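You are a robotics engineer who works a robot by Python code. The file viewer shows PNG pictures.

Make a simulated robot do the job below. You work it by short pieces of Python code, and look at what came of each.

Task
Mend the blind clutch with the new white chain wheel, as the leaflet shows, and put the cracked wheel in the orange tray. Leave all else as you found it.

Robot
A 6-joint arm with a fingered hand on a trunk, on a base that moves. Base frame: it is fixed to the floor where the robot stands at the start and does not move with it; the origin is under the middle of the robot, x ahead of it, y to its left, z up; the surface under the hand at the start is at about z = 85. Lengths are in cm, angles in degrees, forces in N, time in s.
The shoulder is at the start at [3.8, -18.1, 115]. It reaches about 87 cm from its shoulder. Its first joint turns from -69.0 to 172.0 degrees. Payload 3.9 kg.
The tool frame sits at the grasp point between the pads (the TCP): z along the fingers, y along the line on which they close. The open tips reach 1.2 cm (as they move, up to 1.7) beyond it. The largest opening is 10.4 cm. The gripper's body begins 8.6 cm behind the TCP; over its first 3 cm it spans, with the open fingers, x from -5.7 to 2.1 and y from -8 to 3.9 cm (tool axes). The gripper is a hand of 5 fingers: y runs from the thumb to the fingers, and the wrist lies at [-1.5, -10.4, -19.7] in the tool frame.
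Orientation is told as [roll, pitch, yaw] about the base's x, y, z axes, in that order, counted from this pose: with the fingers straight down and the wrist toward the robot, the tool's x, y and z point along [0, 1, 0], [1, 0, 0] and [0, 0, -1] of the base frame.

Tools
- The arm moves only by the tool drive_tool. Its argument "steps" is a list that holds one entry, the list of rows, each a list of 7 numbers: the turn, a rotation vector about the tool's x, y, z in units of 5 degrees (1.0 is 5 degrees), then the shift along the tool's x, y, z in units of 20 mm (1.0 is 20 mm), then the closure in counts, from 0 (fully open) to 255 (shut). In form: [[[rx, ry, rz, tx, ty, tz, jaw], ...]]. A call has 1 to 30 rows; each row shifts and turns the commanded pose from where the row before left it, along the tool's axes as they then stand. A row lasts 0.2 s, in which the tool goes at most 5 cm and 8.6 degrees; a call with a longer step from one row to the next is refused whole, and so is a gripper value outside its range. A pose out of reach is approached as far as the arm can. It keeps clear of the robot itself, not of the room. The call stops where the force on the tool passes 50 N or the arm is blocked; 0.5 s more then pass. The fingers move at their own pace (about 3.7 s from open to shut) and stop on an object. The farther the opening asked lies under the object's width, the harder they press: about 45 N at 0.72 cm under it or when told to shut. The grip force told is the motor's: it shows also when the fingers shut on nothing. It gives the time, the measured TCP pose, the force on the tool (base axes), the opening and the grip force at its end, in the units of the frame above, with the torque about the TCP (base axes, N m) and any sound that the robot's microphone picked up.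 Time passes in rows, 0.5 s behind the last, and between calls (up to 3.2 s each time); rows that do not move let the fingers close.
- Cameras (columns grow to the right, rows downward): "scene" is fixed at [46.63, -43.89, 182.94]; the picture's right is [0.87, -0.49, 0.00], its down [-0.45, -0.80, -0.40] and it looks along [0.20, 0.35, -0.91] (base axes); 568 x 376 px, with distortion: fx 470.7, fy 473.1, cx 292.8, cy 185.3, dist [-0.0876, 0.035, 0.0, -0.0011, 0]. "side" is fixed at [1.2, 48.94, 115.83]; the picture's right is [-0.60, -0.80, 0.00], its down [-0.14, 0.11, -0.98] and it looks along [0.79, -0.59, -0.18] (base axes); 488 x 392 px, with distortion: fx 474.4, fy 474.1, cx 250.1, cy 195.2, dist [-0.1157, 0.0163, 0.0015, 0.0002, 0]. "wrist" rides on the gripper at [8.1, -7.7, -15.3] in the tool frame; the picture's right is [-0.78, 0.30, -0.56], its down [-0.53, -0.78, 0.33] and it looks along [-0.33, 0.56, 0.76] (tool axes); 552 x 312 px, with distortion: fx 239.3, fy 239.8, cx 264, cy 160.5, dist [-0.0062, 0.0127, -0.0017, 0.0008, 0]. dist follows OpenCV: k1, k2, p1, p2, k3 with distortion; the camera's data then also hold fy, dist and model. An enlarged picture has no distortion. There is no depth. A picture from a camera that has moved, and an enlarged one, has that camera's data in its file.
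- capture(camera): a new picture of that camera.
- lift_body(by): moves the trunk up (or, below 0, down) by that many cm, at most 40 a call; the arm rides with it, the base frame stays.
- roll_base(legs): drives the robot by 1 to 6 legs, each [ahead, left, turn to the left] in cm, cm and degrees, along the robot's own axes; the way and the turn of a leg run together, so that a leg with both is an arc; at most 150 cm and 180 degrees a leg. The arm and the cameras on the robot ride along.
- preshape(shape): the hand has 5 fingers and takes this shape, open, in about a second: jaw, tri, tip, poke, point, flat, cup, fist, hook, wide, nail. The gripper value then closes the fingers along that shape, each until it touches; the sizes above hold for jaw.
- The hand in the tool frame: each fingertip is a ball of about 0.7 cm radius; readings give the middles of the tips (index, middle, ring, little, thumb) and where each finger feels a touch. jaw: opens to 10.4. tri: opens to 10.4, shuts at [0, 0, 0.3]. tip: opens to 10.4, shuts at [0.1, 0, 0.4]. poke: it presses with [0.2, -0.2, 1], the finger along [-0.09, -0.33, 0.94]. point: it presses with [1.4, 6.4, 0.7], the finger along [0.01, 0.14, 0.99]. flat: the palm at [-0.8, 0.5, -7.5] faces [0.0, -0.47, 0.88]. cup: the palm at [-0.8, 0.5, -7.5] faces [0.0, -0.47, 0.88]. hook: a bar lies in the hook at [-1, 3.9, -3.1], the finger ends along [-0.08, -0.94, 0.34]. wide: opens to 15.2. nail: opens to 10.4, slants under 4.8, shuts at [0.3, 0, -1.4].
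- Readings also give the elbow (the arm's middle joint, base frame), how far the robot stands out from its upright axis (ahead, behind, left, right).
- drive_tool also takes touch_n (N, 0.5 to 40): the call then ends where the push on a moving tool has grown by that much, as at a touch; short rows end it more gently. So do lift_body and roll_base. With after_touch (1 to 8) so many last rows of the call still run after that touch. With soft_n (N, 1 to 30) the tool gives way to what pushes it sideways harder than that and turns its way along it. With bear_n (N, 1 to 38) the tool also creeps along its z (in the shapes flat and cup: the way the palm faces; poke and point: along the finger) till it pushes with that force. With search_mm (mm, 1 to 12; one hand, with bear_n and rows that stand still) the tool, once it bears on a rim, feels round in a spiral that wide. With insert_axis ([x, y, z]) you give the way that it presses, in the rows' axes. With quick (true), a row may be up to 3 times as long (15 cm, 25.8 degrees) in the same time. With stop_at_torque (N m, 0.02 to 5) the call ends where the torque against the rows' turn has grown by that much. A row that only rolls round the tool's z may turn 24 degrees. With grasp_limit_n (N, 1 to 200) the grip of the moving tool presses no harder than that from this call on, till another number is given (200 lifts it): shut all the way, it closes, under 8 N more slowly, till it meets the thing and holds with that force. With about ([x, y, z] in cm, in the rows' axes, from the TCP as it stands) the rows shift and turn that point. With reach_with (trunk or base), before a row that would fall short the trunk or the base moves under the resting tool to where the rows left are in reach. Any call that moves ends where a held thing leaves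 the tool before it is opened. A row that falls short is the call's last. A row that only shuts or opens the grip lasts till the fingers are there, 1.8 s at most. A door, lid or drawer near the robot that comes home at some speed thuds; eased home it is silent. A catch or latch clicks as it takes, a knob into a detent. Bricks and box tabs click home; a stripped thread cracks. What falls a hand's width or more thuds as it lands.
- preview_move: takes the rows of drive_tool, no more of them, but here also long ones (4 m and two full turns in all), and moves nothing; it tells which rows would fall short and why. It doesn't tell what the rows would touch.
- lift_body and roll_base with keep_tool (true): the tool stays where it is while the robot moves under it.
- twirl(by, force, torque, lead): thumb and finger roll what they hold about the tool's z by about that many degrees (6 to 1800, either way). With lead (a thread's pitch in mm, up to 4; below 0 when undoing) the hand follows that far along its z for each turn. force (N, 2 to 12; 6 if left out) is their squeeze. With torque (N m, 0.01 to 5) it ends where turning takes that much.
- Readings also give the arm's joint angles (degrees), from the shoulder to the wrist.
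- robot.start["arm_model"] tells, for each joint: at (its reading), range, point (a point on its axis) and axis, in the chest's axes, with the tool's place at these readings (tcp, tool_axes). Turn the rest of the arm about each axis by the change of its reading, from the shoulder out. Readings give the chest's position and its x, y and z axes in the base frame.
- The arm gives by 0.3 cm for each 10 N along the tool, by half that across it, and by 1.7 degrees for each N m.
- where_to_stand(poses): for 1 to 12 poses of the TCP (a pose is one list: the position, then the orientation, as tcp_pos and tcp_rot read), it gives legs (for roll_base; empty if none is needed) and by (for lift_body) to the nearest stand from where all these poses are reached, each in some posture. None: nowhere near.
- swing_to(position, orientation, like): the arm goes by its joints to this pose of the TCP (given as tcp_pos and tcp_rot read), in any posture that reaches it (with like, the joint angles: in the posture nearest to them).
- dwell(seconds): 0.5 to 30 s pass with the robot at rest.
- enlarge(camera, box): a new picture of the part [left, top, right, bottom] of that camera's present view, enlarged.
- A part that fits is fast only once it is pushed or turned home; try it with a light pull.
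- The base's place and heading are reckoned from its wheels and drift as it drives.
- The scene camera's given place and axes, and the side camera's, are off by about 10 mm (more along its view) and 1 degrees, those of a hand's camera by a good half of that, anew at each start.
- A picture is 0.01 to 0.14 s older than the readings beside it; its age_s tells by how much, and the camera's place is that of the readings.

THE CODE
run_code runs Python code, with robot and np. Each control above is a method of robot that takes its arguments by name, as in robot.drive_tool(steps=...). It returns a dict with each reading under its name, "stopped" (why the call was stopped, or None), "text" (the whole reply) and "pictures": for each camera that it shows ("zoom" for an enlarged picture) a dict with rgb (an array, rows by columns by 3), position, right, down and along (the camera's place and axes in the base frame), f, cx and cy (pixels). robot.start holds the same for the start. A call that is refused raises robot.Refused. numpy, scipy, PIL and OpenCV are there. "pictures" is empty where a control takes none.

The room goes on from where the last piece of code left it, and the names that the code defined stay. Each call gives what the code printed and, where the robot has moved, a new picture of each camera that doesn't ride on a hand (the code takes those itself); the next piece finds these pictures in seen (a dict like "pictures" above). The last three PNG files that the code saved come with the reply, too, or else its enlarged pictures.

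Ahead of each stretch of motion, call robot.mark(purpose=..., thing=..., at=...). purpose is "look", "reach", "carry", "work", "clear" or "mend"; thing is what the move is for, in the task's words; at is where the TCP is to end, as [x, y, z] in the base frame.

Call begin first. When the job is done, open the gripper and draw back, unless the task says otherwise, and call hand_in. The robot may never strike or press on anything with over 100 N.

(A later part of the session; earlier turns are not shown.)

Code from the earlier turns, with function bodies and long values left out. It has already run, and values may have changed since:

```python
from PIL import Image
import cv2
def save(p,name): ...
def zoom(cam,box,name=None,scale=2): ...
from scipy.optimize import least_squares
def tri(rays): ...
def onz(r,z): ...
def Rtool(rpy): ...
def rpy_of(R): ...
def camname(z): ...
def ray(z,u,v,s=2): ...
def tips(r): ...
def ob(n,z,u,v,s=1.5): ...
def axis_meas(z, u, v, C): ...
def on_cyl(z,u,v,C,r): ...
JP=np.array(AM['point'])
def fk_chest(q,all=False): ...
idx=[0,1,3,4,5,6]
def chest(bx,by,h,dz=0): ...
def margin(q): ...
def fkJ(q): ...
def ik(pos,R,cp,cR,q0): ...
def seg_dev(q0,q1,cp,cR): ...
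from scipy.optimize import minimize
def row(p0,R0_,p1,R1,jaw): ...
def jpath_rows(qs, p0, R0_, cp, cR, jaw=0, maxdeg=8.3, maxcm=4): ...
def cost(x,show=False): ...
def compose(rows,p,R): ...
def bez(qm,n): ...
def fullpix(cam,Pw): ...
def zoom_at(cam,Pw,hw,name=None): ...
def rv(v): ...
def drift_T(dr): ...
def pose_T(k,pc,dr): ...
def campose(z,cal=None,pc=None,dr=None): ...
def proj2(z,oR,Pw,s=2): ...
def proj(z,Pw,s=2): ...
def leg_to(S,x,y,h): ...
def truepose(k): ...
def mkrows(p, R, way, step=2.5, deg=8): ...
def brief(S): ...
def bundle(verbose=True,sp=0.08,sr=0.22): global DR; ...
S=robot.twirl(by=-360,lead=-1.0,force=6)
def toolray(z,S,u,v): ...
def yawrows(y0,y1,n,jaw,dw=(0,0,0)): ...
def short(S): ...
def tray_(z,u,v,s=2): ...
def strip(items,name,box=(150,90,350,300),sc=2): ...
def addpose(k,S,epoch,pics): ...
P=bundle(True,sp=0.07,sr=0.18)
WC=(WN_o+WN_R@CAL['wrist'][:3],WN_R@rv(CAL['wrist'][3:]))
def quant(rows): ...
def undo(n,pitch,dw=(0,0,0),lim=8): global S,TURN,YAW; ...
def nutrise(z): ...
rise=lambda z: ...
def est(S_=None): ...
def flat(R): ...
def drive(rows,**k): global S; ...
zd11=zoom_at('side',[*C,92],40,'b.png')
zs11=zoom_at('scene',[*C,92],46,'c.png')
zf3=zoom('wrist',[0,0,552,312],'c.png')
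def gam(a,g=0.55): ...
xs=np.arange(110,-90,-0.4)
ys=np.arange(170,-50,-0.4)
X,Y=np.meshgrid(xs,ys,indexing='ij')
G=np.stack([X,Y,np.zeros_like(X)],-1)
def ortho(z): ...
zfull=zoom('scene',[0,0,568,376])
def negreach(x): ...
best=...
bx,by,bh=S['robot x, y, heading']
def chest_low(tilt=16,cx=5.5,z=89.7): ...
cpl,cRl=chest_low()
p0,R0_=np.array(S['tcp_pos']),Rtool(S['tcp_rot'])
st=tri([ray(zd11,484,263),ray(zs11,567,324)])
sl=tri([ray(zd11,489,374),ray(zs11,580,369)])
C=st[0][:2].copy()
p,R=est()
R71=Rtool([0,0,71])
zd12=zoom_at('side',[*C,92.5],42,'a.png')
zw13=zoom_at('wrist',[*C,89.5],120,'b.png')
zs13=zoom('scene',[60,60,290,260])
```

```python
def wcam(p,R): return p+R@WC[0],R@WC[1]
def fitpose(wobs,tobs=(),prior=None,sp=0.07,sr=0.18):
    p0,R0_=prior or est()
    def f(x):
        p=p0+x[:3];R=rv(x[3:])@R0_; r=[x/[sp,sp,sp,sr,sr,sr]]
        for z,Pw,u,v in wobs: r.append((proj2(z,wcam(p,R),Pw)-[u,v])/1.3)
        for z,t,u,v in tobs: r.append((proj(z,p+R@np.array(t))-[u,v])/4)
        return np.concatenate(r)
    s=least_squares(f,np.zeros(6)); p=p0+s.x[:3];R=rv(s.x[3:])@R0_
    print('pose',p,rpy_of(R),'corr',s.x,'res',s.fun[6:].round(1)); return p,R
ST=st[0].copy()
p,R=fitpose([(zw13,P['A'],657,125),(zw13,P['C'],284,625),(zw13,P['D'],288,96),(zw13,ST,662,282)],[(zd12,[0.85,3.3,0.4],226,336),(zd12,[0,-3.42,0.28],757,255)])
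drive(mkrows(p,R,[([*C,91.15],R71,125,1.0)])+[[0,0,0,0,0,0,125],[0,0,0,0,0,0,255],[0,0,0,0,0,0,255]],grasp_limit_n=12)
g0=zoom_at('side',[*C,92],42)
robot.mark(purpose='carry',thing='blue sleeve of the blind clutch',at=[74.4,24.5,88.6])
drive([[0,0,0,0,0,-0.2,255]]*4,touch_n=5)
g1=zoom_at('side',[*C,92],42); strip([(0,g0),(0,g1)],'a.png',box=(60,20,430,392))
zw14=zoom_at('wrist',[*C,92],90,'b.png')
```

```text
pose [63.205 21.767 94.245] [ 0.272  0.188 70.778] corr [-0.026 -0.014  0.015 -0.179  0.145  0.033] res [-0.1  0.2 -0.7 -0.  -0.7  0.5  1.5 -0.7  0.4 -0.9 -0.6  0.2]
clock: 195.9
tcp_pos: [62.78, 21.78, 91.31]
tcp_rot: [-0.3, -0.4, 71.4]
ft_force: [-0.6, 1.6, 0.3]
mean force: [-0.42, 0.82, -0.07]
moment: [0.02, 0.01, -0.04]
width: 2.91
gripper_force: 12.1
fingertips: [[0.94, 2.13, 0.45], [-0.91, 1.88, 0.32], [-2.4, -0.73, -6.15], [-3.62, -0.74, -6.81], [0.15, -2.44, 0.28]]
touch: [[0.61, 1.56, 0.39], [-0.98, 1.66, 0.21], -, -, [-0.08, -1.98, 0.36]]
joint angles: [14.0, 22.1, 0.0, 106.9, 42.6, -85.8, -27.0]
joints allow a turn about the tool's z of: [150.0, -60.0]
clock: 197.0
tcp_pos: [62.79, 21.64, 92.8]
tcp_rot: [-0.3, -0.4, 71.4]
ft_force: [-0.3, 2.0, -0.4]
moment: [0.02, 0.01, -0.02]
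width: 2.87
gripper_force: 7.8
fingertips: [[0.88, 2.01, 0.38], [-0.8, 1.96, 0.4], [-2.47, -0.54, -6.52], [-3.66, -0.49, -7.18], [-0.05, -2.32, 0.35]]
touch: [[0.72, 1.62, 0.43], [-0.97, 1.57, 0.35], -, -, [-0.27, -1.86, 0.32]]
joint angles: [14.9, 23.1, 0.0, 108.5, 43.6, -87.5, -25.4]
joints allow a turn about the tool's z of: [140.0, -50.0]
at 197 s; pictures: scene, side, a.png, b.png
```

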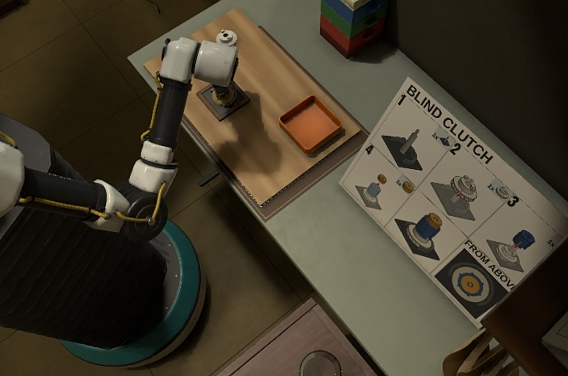

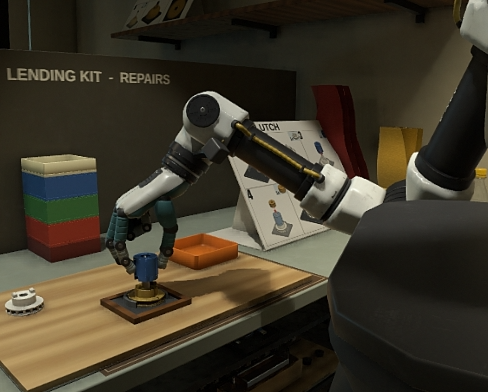

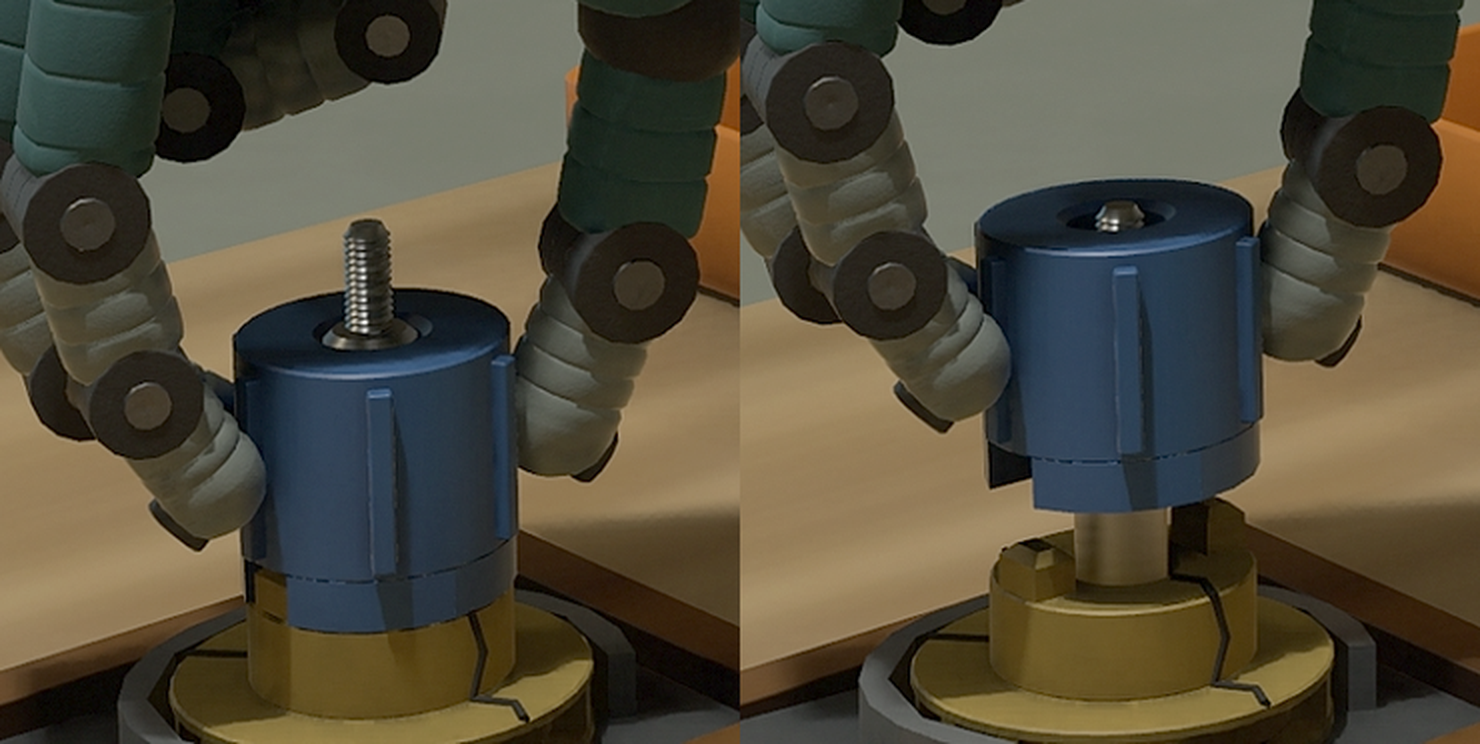

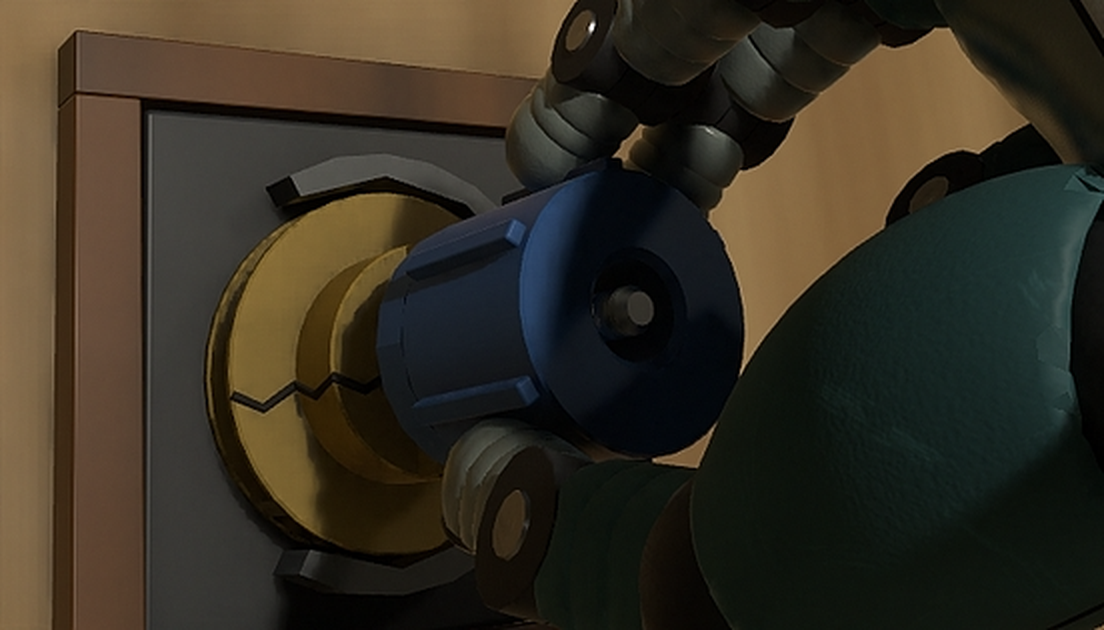

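```python
drive([[0,0,0,0,0.005,-0.25,255]]*5,touch_n=5)
g2=zoom_at('side',[*C,94],42,'a.png')
zw15=zoom_at('wrist',[*C,94.5],90,'b.png')
```

```text
clock: 198.4
tcp_pos: [62.9, 21.7, 95.4]
tcp_rot: [-0.4, -0.4, 71.3]
ft_force: [0.7, 0.6, -0.4]
moment: [0.01, 0.01, -0.01]
width: 2.95
gripper_force: 8.4
fingertips: [[1.06, 2.01, 0.45], [-0.94, 2.03, 0.28], [-2.57, -0.35, -6.52], [-3.66, -0.49, -7.18], [-0.06, -2.43, 0.17]]
touch: [[0.75, 1.62, 0.42], [-0.95, 1.56, 0.25], -, -, [-0.09, -1.88, 0.26]]
joint angles: [16.6, 24.2, 0.0, 111.0, 44.7, -90.7, -22.8]
joints allow a turn about the tool's z of: [140.0, -50.0]
at 198 s; pictures: scene, side, a.png, b.png
```

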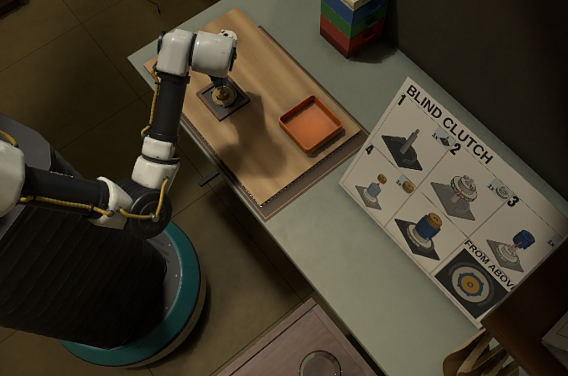

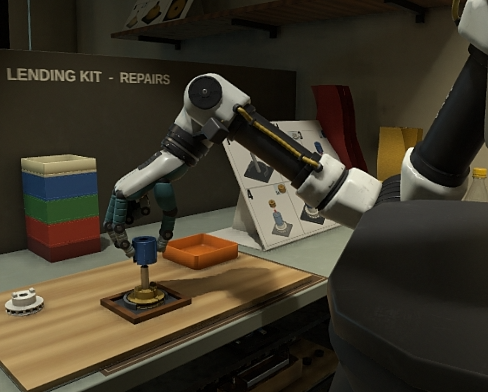

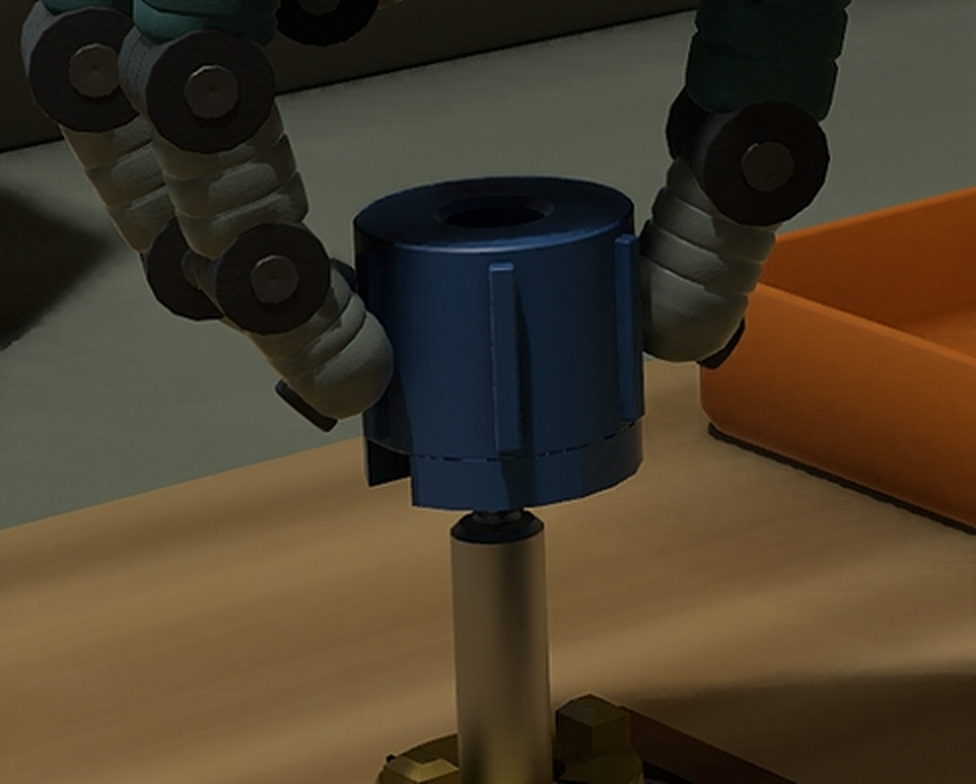

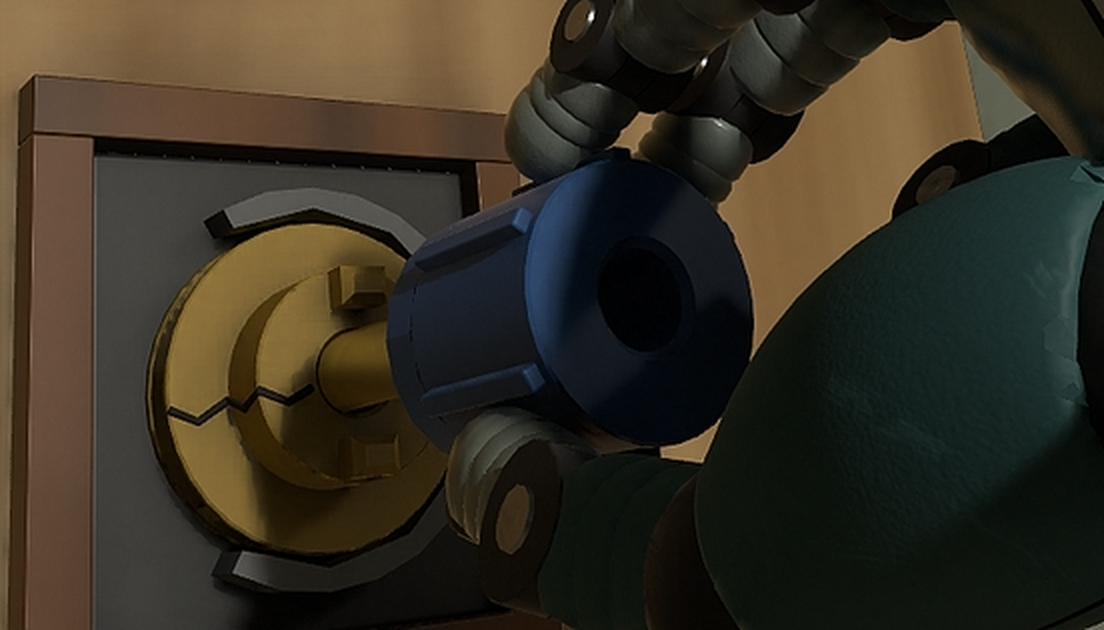

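```python
SP=np.array([74.5,24.5]); p,R=est(); print(p,rpy_of(R)); R=Rtool([-0.25,-0.25,71.2])
drive(mkrows(p,R,[(p+[0,0,1.5],None,255,0.5),(p+[0.6,0.15,1.8],None,255,0.7),(p+[3.6,0.9,1.6],None,255,1.05),([71,23.7,94.2],R71,255,1.4),([73.8,24.35,91.2],R71,255,1.4),([*SP,89.3],R71,255,0.8)]))
if not S['stopped']:
    drive([[0,0,0,0,0,0.08,255]]*7,touch_n=2)
g3=zoom_at('side',[*SP,88.5],40,'a.png')
```

```text
[63.035 21.777 95.311] [-0.38  -0.385 71.17 ]
clock: 202.3
tcp_pos: [74.41, 24.49, 89.24]
tcp_rot: [0.0, -0.2, 70.8]
ft_force: [-0.1, -0.7, 0.1]
moment: [0.01, 0.02, -0.04]
width: 2.85
gripper_force: 8.7
fingertips: [[0.93, 1.98, 0.34], [-0.85, 2.1, 0.47], [-2.57, -0.35, -6.52], [-3.66, -0.49, -7.18], [-0.07, -2.43, 0.33]]
touch: [[0.69, 1.61, 0.39], [-0.79, 1.65, 0.48], -, -, [-0.18, -1.87, 0.3]]
joint angles: [36.4, 18.0, 0.0, 70.1, 40.4, -79.0, -42.7]
joints allow a turn about the tool's z of: [140.0, -30.0]
clock: 204.0
tcp_pos: [74.35, 24.44, 88.57]
tcp_rot: [-0.1, -0.2, 70.9]
ft_force: [-0.2, -0.8, 0.9]
moment: [0.01, -0.03, 0.0]
width: 2.71
gripper_force: 10.3
fingertips: [[0.93, 1.98, 0.34], [-0.86, 2.05, 0.36], [-2.57, -0.35, -6.52], [-3.66, -0.49, -7.18], [0.07, -2.4, 0.26]]
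touch: [[0.8, 1.59, 0.43], [-0.85, 1.53, 0.39], -, -, [-0.11, -1.92, 0.28]]
joint angles: [36.4, 17.9, 0.0, 68.8, 40.4, -78.0, -43.5]
joints allow a turn about the tool's z of: [140.0, -30.0]
stopped in row 6: the force on the tool changed by as much as was asked; the commanded pose now lies on the row's line, as far along as the tool got
at 204 s; pictures: scene, side, a.png
```

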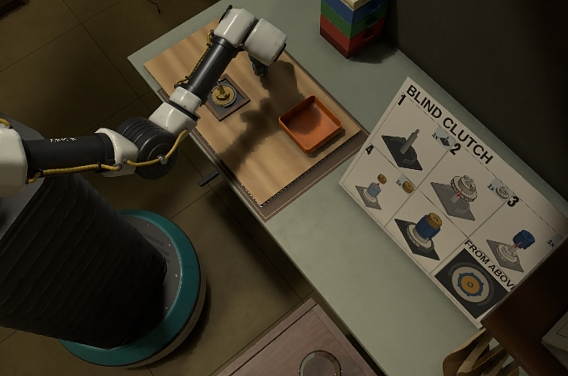

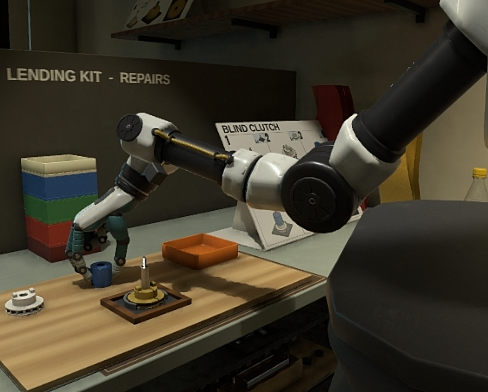

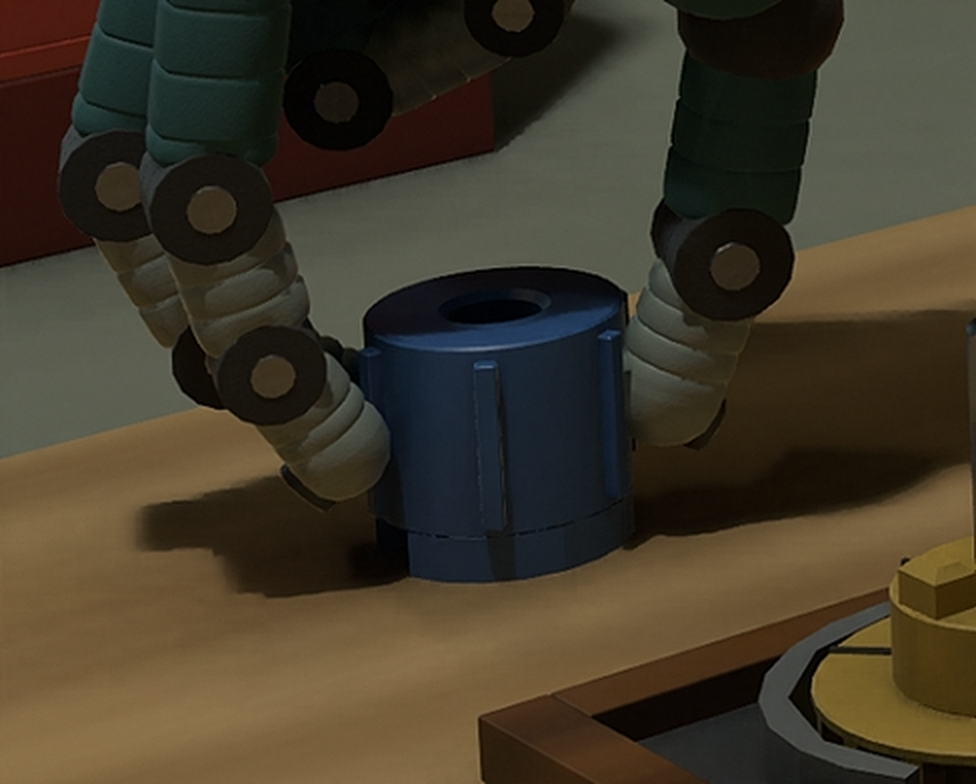

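```python
p,R=est(); SLP=p.copy(); print(p)
zs14=zoom('scene',[60,60,290,260]); Image.fromarray(gam(zs14['rgb'])).resize((1136,754)).save('c.png')
robot.mark(purpose='clear',thing='blue sleeve of the blind clutch',at=[74.4,24.5,91.8])
R=R71
drive([[0,0,0,0,0,0,128]]+mkrows(p,R,[(p+[0,0,2.9],None,128,1.0)]))
robot.mark(purpose='reach',thing='cracked wheel',at=[62.95,21.7,88.7]); R98=Rtool([0,0,98]); p=p+[0,0,2.9]
drive(mkrows(p,R,[([72.5,24,92.3],Rtool([0,0,77]),128,2.2),([67,22.6,92],Rtool([0,0,93]),128,2),([*C,91],R98,128,1.4)]))
zd12=zoom_at('side',[*C,90.3],46,'a.png')
zw13=zoom_at('wrist',[*C,89.5],130,'b.png'); print({n:proj(zw13,P[n]).round(0).tolist() for n in ('A','C','D')},proj(zw13,ST))
```

```text
[74.569 24.405 88.581]
clock: 206.1
tcp_pos: [74.54, 24.45, 91.3]
tcp_rot: [0.0, 0.3, 70.9]
ft_force: [-0.1, 0.6, -0.5]
moment: [-0.02, 0.01, 0.03]
width: 5.17
gripper_force: 0.1
fingertips: [[0.9, 3.3, 0.5], [-0.96, 3.25, 0.43], [-2.54, -0.76, -5.57], [-3.54, -0.82, -6.2], [0.02, -3.44, 0.31]]
joint angles: [37.3, 18.4, 0.0, 72.5, 40.1, -82.2, -40.8]
joints allow a turn about the tool's z of: [150.0, -40.0]
clock: 208.0
tcp_pos: [63.03, 21.71, 91.17]
tcp_rot: [-0.2, 0.4, 97.9]
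ft_force: [-0.6, 0.1, -0.1]
moment: [-0.03, -0.01, -0.01]
width: 5.17
gripper_force: 0.1
fingertips: [[0.9, 3.3, 0.5], [-0.96, 3.25, 0.43], [-2.54, -0.76, -5.57], [-3.54, -0.82, -6.2], [0.02, -3.44, 0.31]]
joint angles: [22.1, 23.7, 0.0, 96.4, 56.6, -96.7, -52.2]
joints allow a turn about the tool's z of: [170.0, -30.0]
{'A': [707.0, 229.0], 'C': [177.0, 480.0], 'D': [402.0, 35.0]} [687.194 272.417]
at 208 s; pictures: scene, side, c.png, a.png, b.png
```

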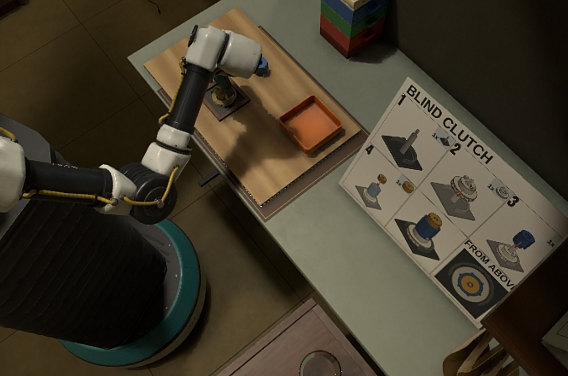

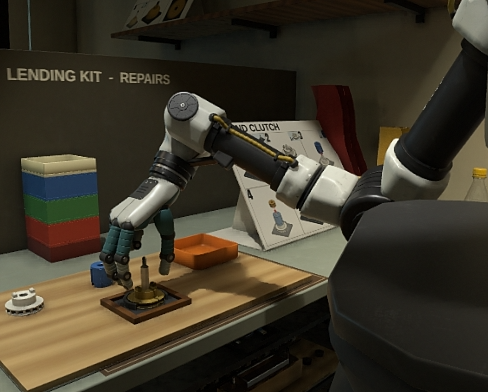

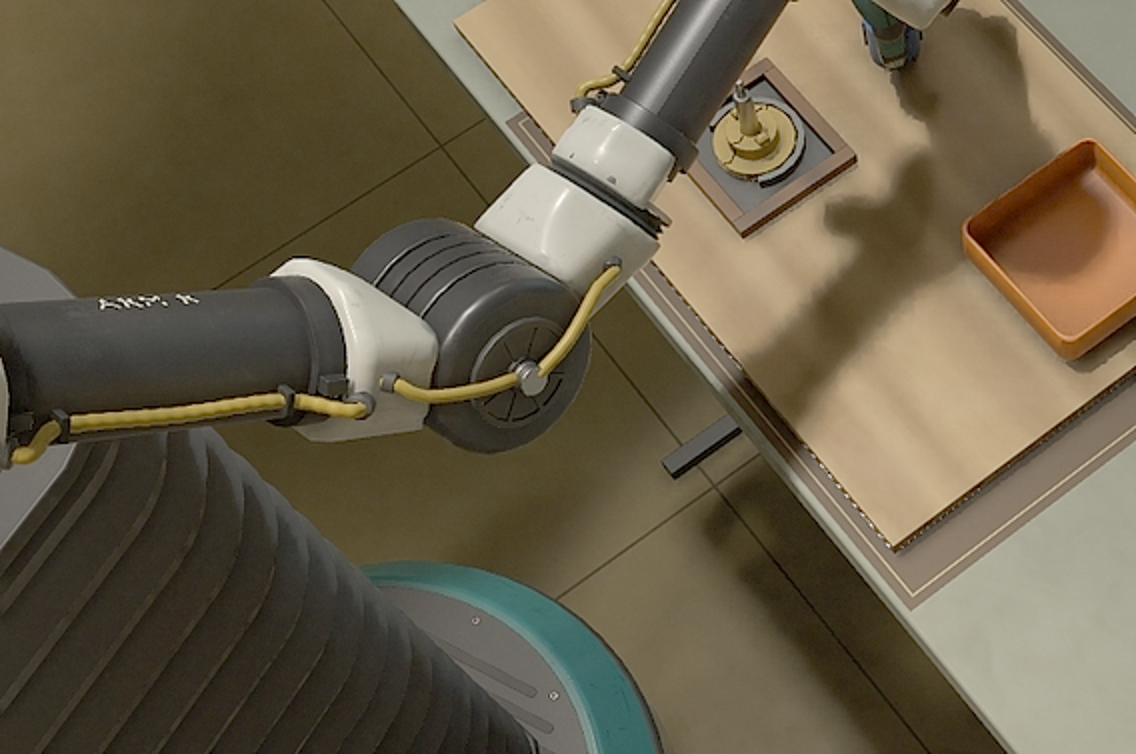

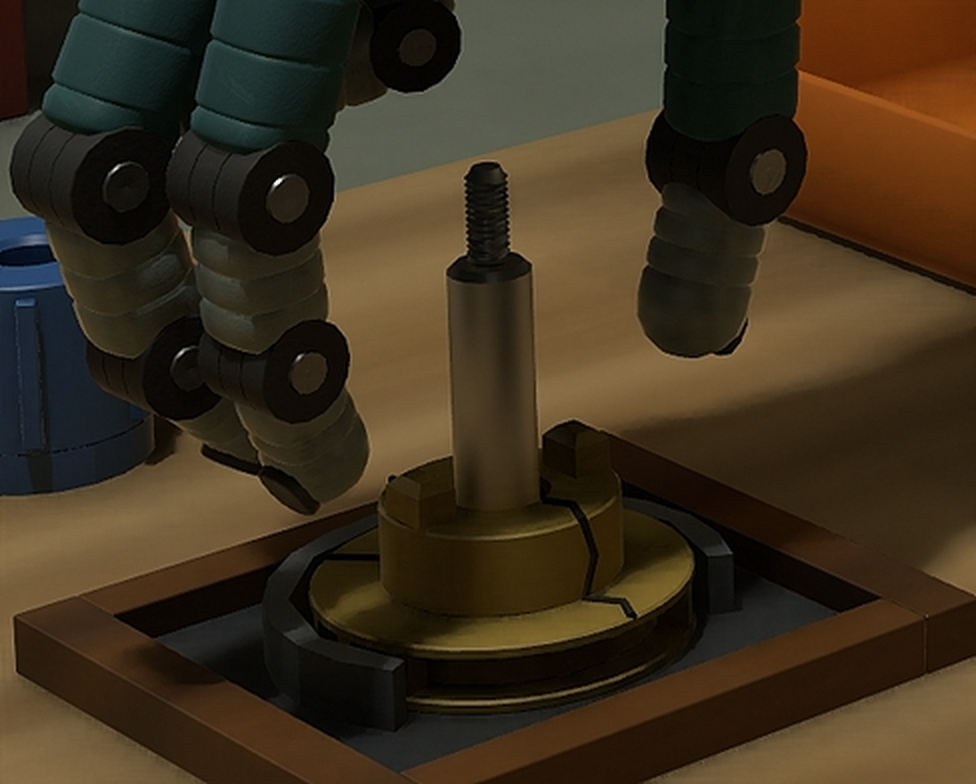

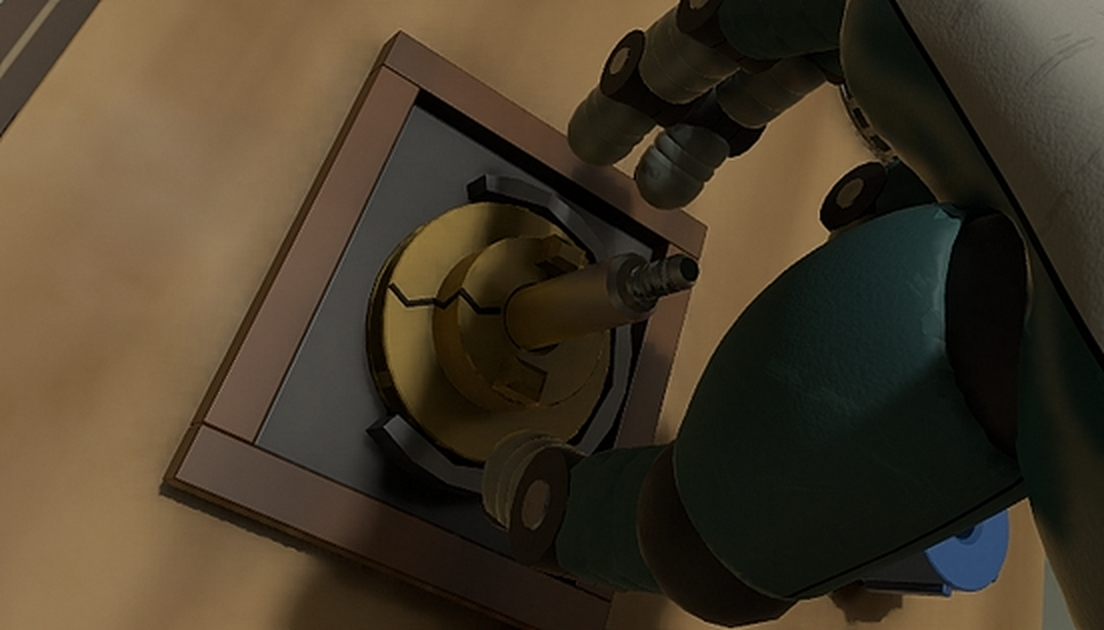

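```python
p,R=fitpose([(zw13,P['A'],708,226),(zw13,P['C'],173,477),(zw13,P['D'],400,31),(zw13,ST,687,269)],[(zd12,[0,-3.38,0.28],693,304)])
print('flange',axis_meas(zd12,310,585,C),axis_meas(zd12,694,558,C),'hub',axis_meas(zd12,378,510,C),axis_meas(zd12,622,490,C),'guard',on_cyl(zd12,403,657,C,2.9))
drive(mkrows(p,R,[([*C,88.7],R98,128,0.45)]),touch_n=3)
g0=zoom_at('side',[*C,89.3],46)
if not S['stopped'] or S['tcp_pos'][2]<88.9:
    drive([[0,0,0,0,0,0,255],[0,0,0,0,0,0,255]],grasp_limit_n=12)
    g1=zoom_at('side',[*C,89.3],46)
    robot.mark(purpose='carry',thing='cracked wheel',at=[77.0,3.9,88.6])
    drive([[0,0,0,0,0,-0.2,255]]*4,touch_n=5)
    g2=zoom_at('side',[*C,89.3],46); strip([(0,g1),(0,g2)],'a.png',box=(60,20,430,392))
    zw14=zoom_at('wrist',[*C,89.5],90,'b.png')
```

```text
pose [63.13  21.716 91.015] [-0.214  0.5   97.811] corr [ 0.018 -0.017 -0.113 -0.066 -0.022  0.023] res [-0.7  0.5  0.7  0.2  0.1 -0.1 -0.3 -0.2 -0.4 -0.6]
flange (-2.652, 87.614) (2.727, 87.563) hub (-1.675, 88.637) (1.736, 88.659) guard (128.0, 87.471)
clock: 209.8
tcp_pos: [62.87, 21.77, 88.76]
tcp_rot: [0.3, -0.4, 98.3]
ft_force: [-0.7, -0.9, -0.1]
moment: [0.0, 0.01, 0.0]
width: 5.17
gripper_force: 0.1
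fingertips: [[0.9, 3.3, 0.5], [-0.96, 3.25, 0.43], [-2.54, -0.76, -5.57], [-3.54, -0.82, -6.2], [0.02, -3.44, 0.31]]
joint angles: [21.2, 22.9, 0.0, 93.1, 56.5, -94.3, -55.4]
joints allow a turn about the tool's z of: [180.0, -30.0]
clock: 211.6
tcp_pos: [62.75, 21.81, 88.68]
tcp_rot: [0.3, -0.6, 98.4]
ft_force: [-0.6, 1.1, 0.9]
mean force: [-0.39, 1.3, 0.6]
moment: [0.09, 0.0, -0.04]
width: 3.14
gripper_force: 12.0
fingertips: [[0.94, 1.99, 0.51], [-0.85, 2.57, 0.37], [-2.39, -0.7, -6.18], [-3.56, -0.81, -6.74], [0.05, -2.7, 0.3]]
touch: [[0.62, 2.27, 1.13], [-0.43, 2.36, 1.27], -, -, [-0.26, -2.87, 1.1]]
joint angles: [21.2, 23.0, 0.0, 93.2, 56.7, -94.1, -55.4]
joints allow a turn about the tool's z of: [180.0, -30.0]
clock: 212.7
tcp_pos: [62.87, 21.86, 90.03]
tcp_rot: [0.5, -0.6, 98.4]
ft_force: [-1.2, 3.7, -2.7]
moment: [0.11, 0.05, 0.04]
width: 3.13
gripper_force: 11.9
fingertips: [[0.94, 1.99, 0.51], [-0.9, 2.55, 0.43], [-2.52, -0.48, -6.51], [-3.76, -0.62, -7.05], [-0.09, -2.66, 0.27]]
touch: [[0.56, 2.35, 1.19], [-0.45, 2.42, 1.27], -, -, [-0.26, -2.97, 1.08]]
joint angles: [21.7, 23.7, 0.0, 94.8, 57.7, -95.5, -53.7]
joints allow a turn about the tool's z of: [170.0, -30.0]
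at 213 s; pictures: scene, side, a.png, b.png
```

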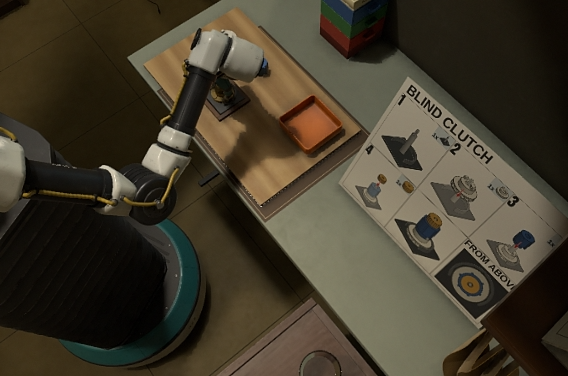

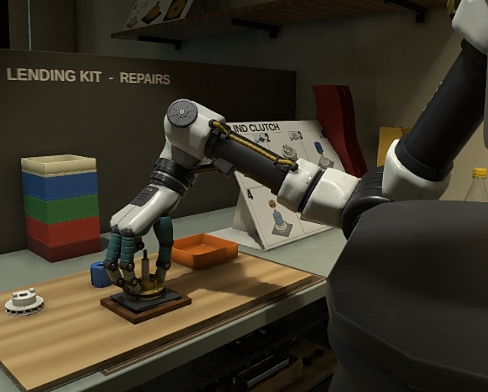

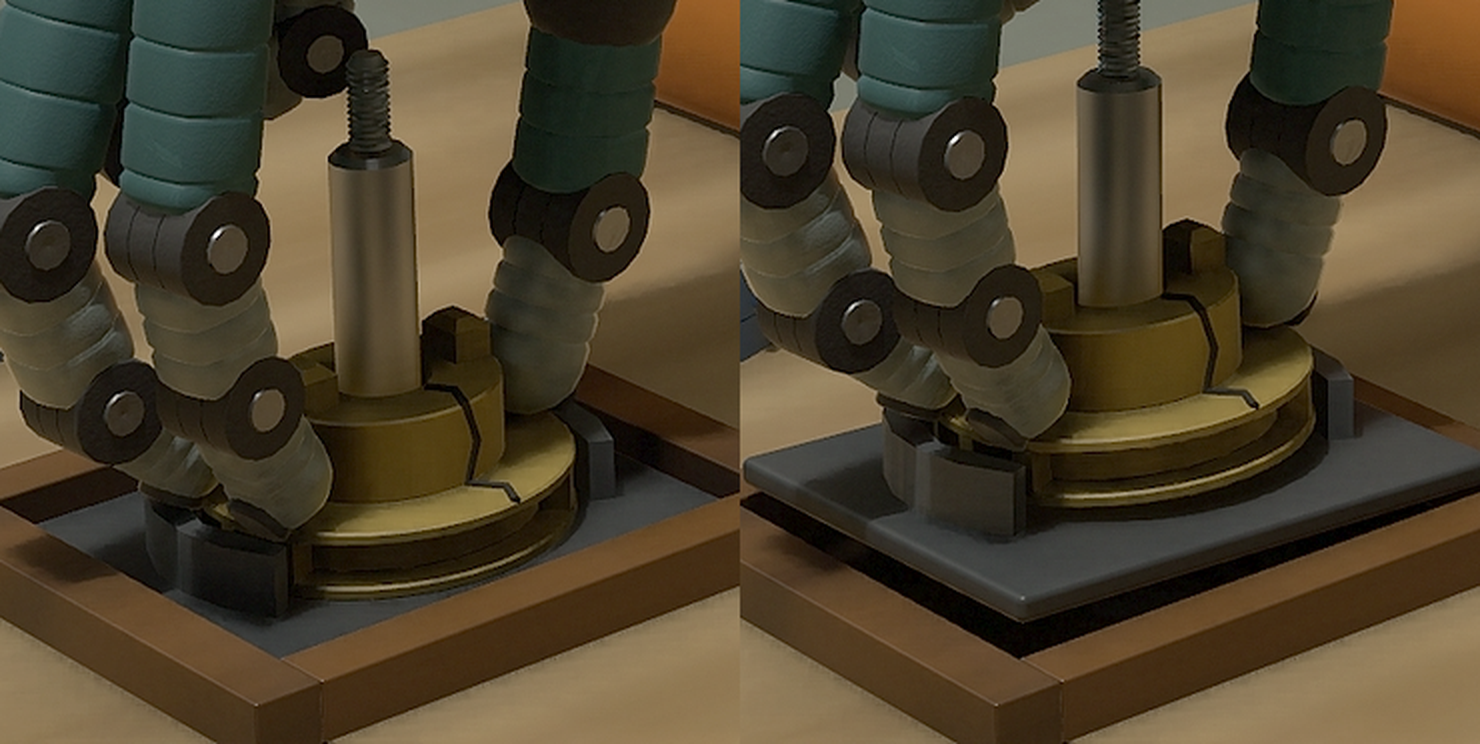

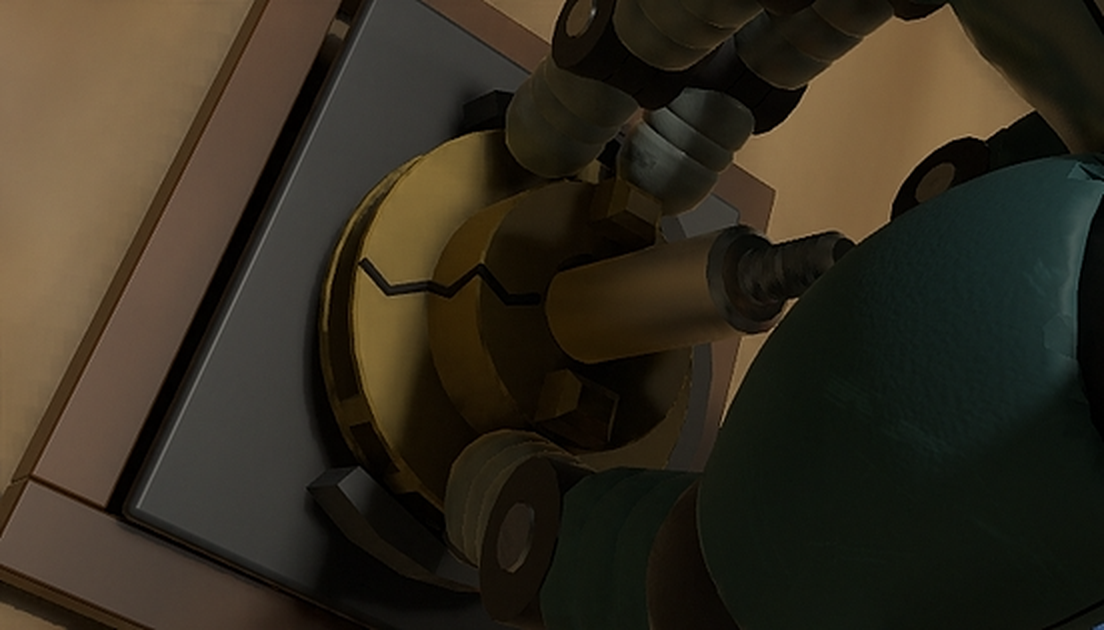

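```python
za=zoom('side',[95,250,200,330]); Image.fromarray(gam(za['rgb'],0.7)).resize((976,784),Image.LANCZOS).save('a.png')
zb=zoom('scene',[180,65,270,125]); Image.fromarray(gam(zb['rgb'],0.7)).resize((1136,754),Image.LANCZOS).save('b.png')
zc=zoom_at('wrist',[*C,88],150); Image.fromarray(gam(zc['rgb'],0.7)).resize((1104,630),Image.LANCZOS).save('c.png')
```

```text
at 213 s; pictures: a.png, b.png, c.png
```

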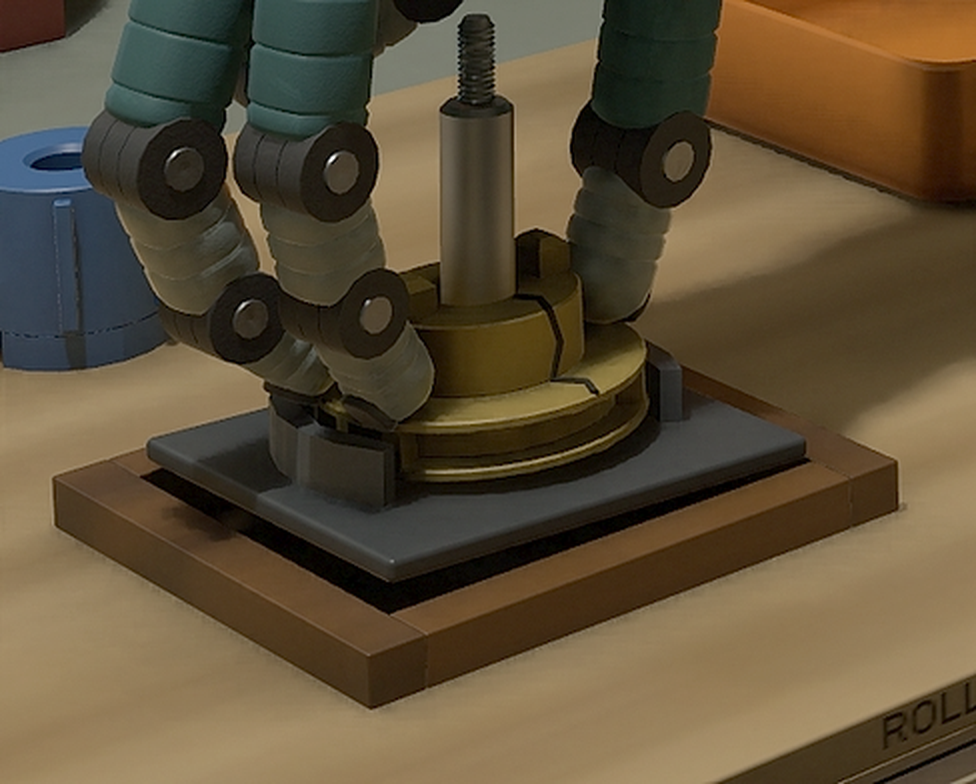

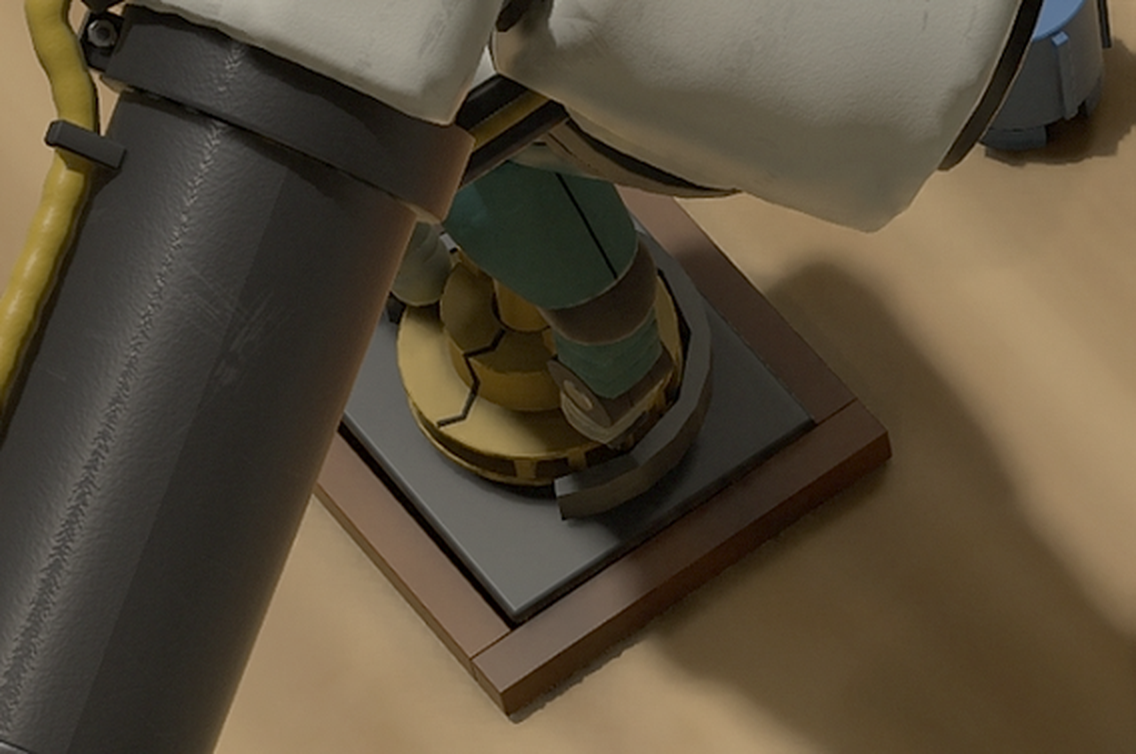

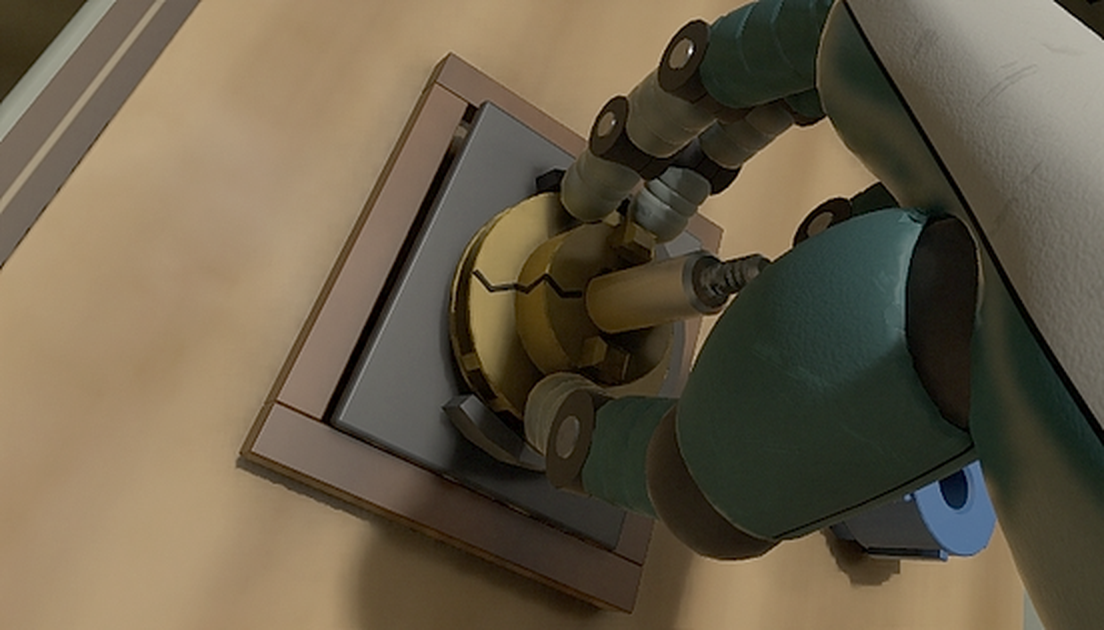

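```python
robot.mark(purpose='mend',thing='blind clutch',at=[62.85,21.75,88.9])
drive([[0,0,0,0,0,0.13,255]]*6,touch_n=10)
za=zoom('side',[95,250,200,330])
if S['tcp_pos'][2]<89.0:
    drive([[0,0,0,0,0,0,140],[0,0,0,0,0,-0.08,140]])
zb=zoom('side',[95,250,200,330]); strip([(0,za),(0,zb)],'a.png',box=(10,0,470,392))
zw13=zoom_at('wrist',[*C,88.5],130,'b.png'); print({n:proj(zw13,P[n]).round(0).tolist() for n in ('A','C','D')},proj(zw13,ST))
```

```text
clock: 214.3
tcp_pos: [62.95, 21.96, 88.84]
tcp_rot: [0.4, -0.5, 98.4]
ft_force: [-0.9, 2.8, 1.5]
moment: [0.07, -0.02, 0.0]
width: 3.14
gripper_force: 11.8
fingertips: [[0.94, 1.99, 0.51], [-0.9, 2.55, 0.43], [-2.52, -0.48, -6.51], [-3.76, -0.62, -7.05], [-0.09, -2.66, 0.27]]
touch: [[0.65, 2.32, 1.15], [-0.42, 2.44, 1.2], -, -, [-0.32, -2.91, 1.11]]
joint angles: [21.3, 23.0, 0.0, 93.2, 56.7, -94.2, -55.3]
joints allow a turn about the tool's z of: [180.0, -30.0]
clock: 215.7
tcp_pos: [62.87, 21.72, 88.87]
tcp_rot: [0.4, -0.4, 98.4]
ft_force: [0.8, -0.3, -0.1]
moment: [-0.02, -0.01, -0.03]
width: 4.74
gripper_force: 0.1
fingertips: [[0.87, 3.11, 0.38], [-0.92, 3.07, 0.44], [-2.48, -0.65, -5.49], [-3.62, -0.91, -6.25], [-0.04, -3.19, 0.32]]
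joint angles: [21.3, 23.0, 0.0, 93.3, 56.6, -94.4, -55.2]
joints allow a turn about the tool's z of: [180.0, -30.0]
{'A': [729.0, 221.0], 'C': [174.0, 486.0], 'D': [408.0, 8.0]} [742.828 250.623]
at 216 s; pictures: scene, side, a.png, b.png
```

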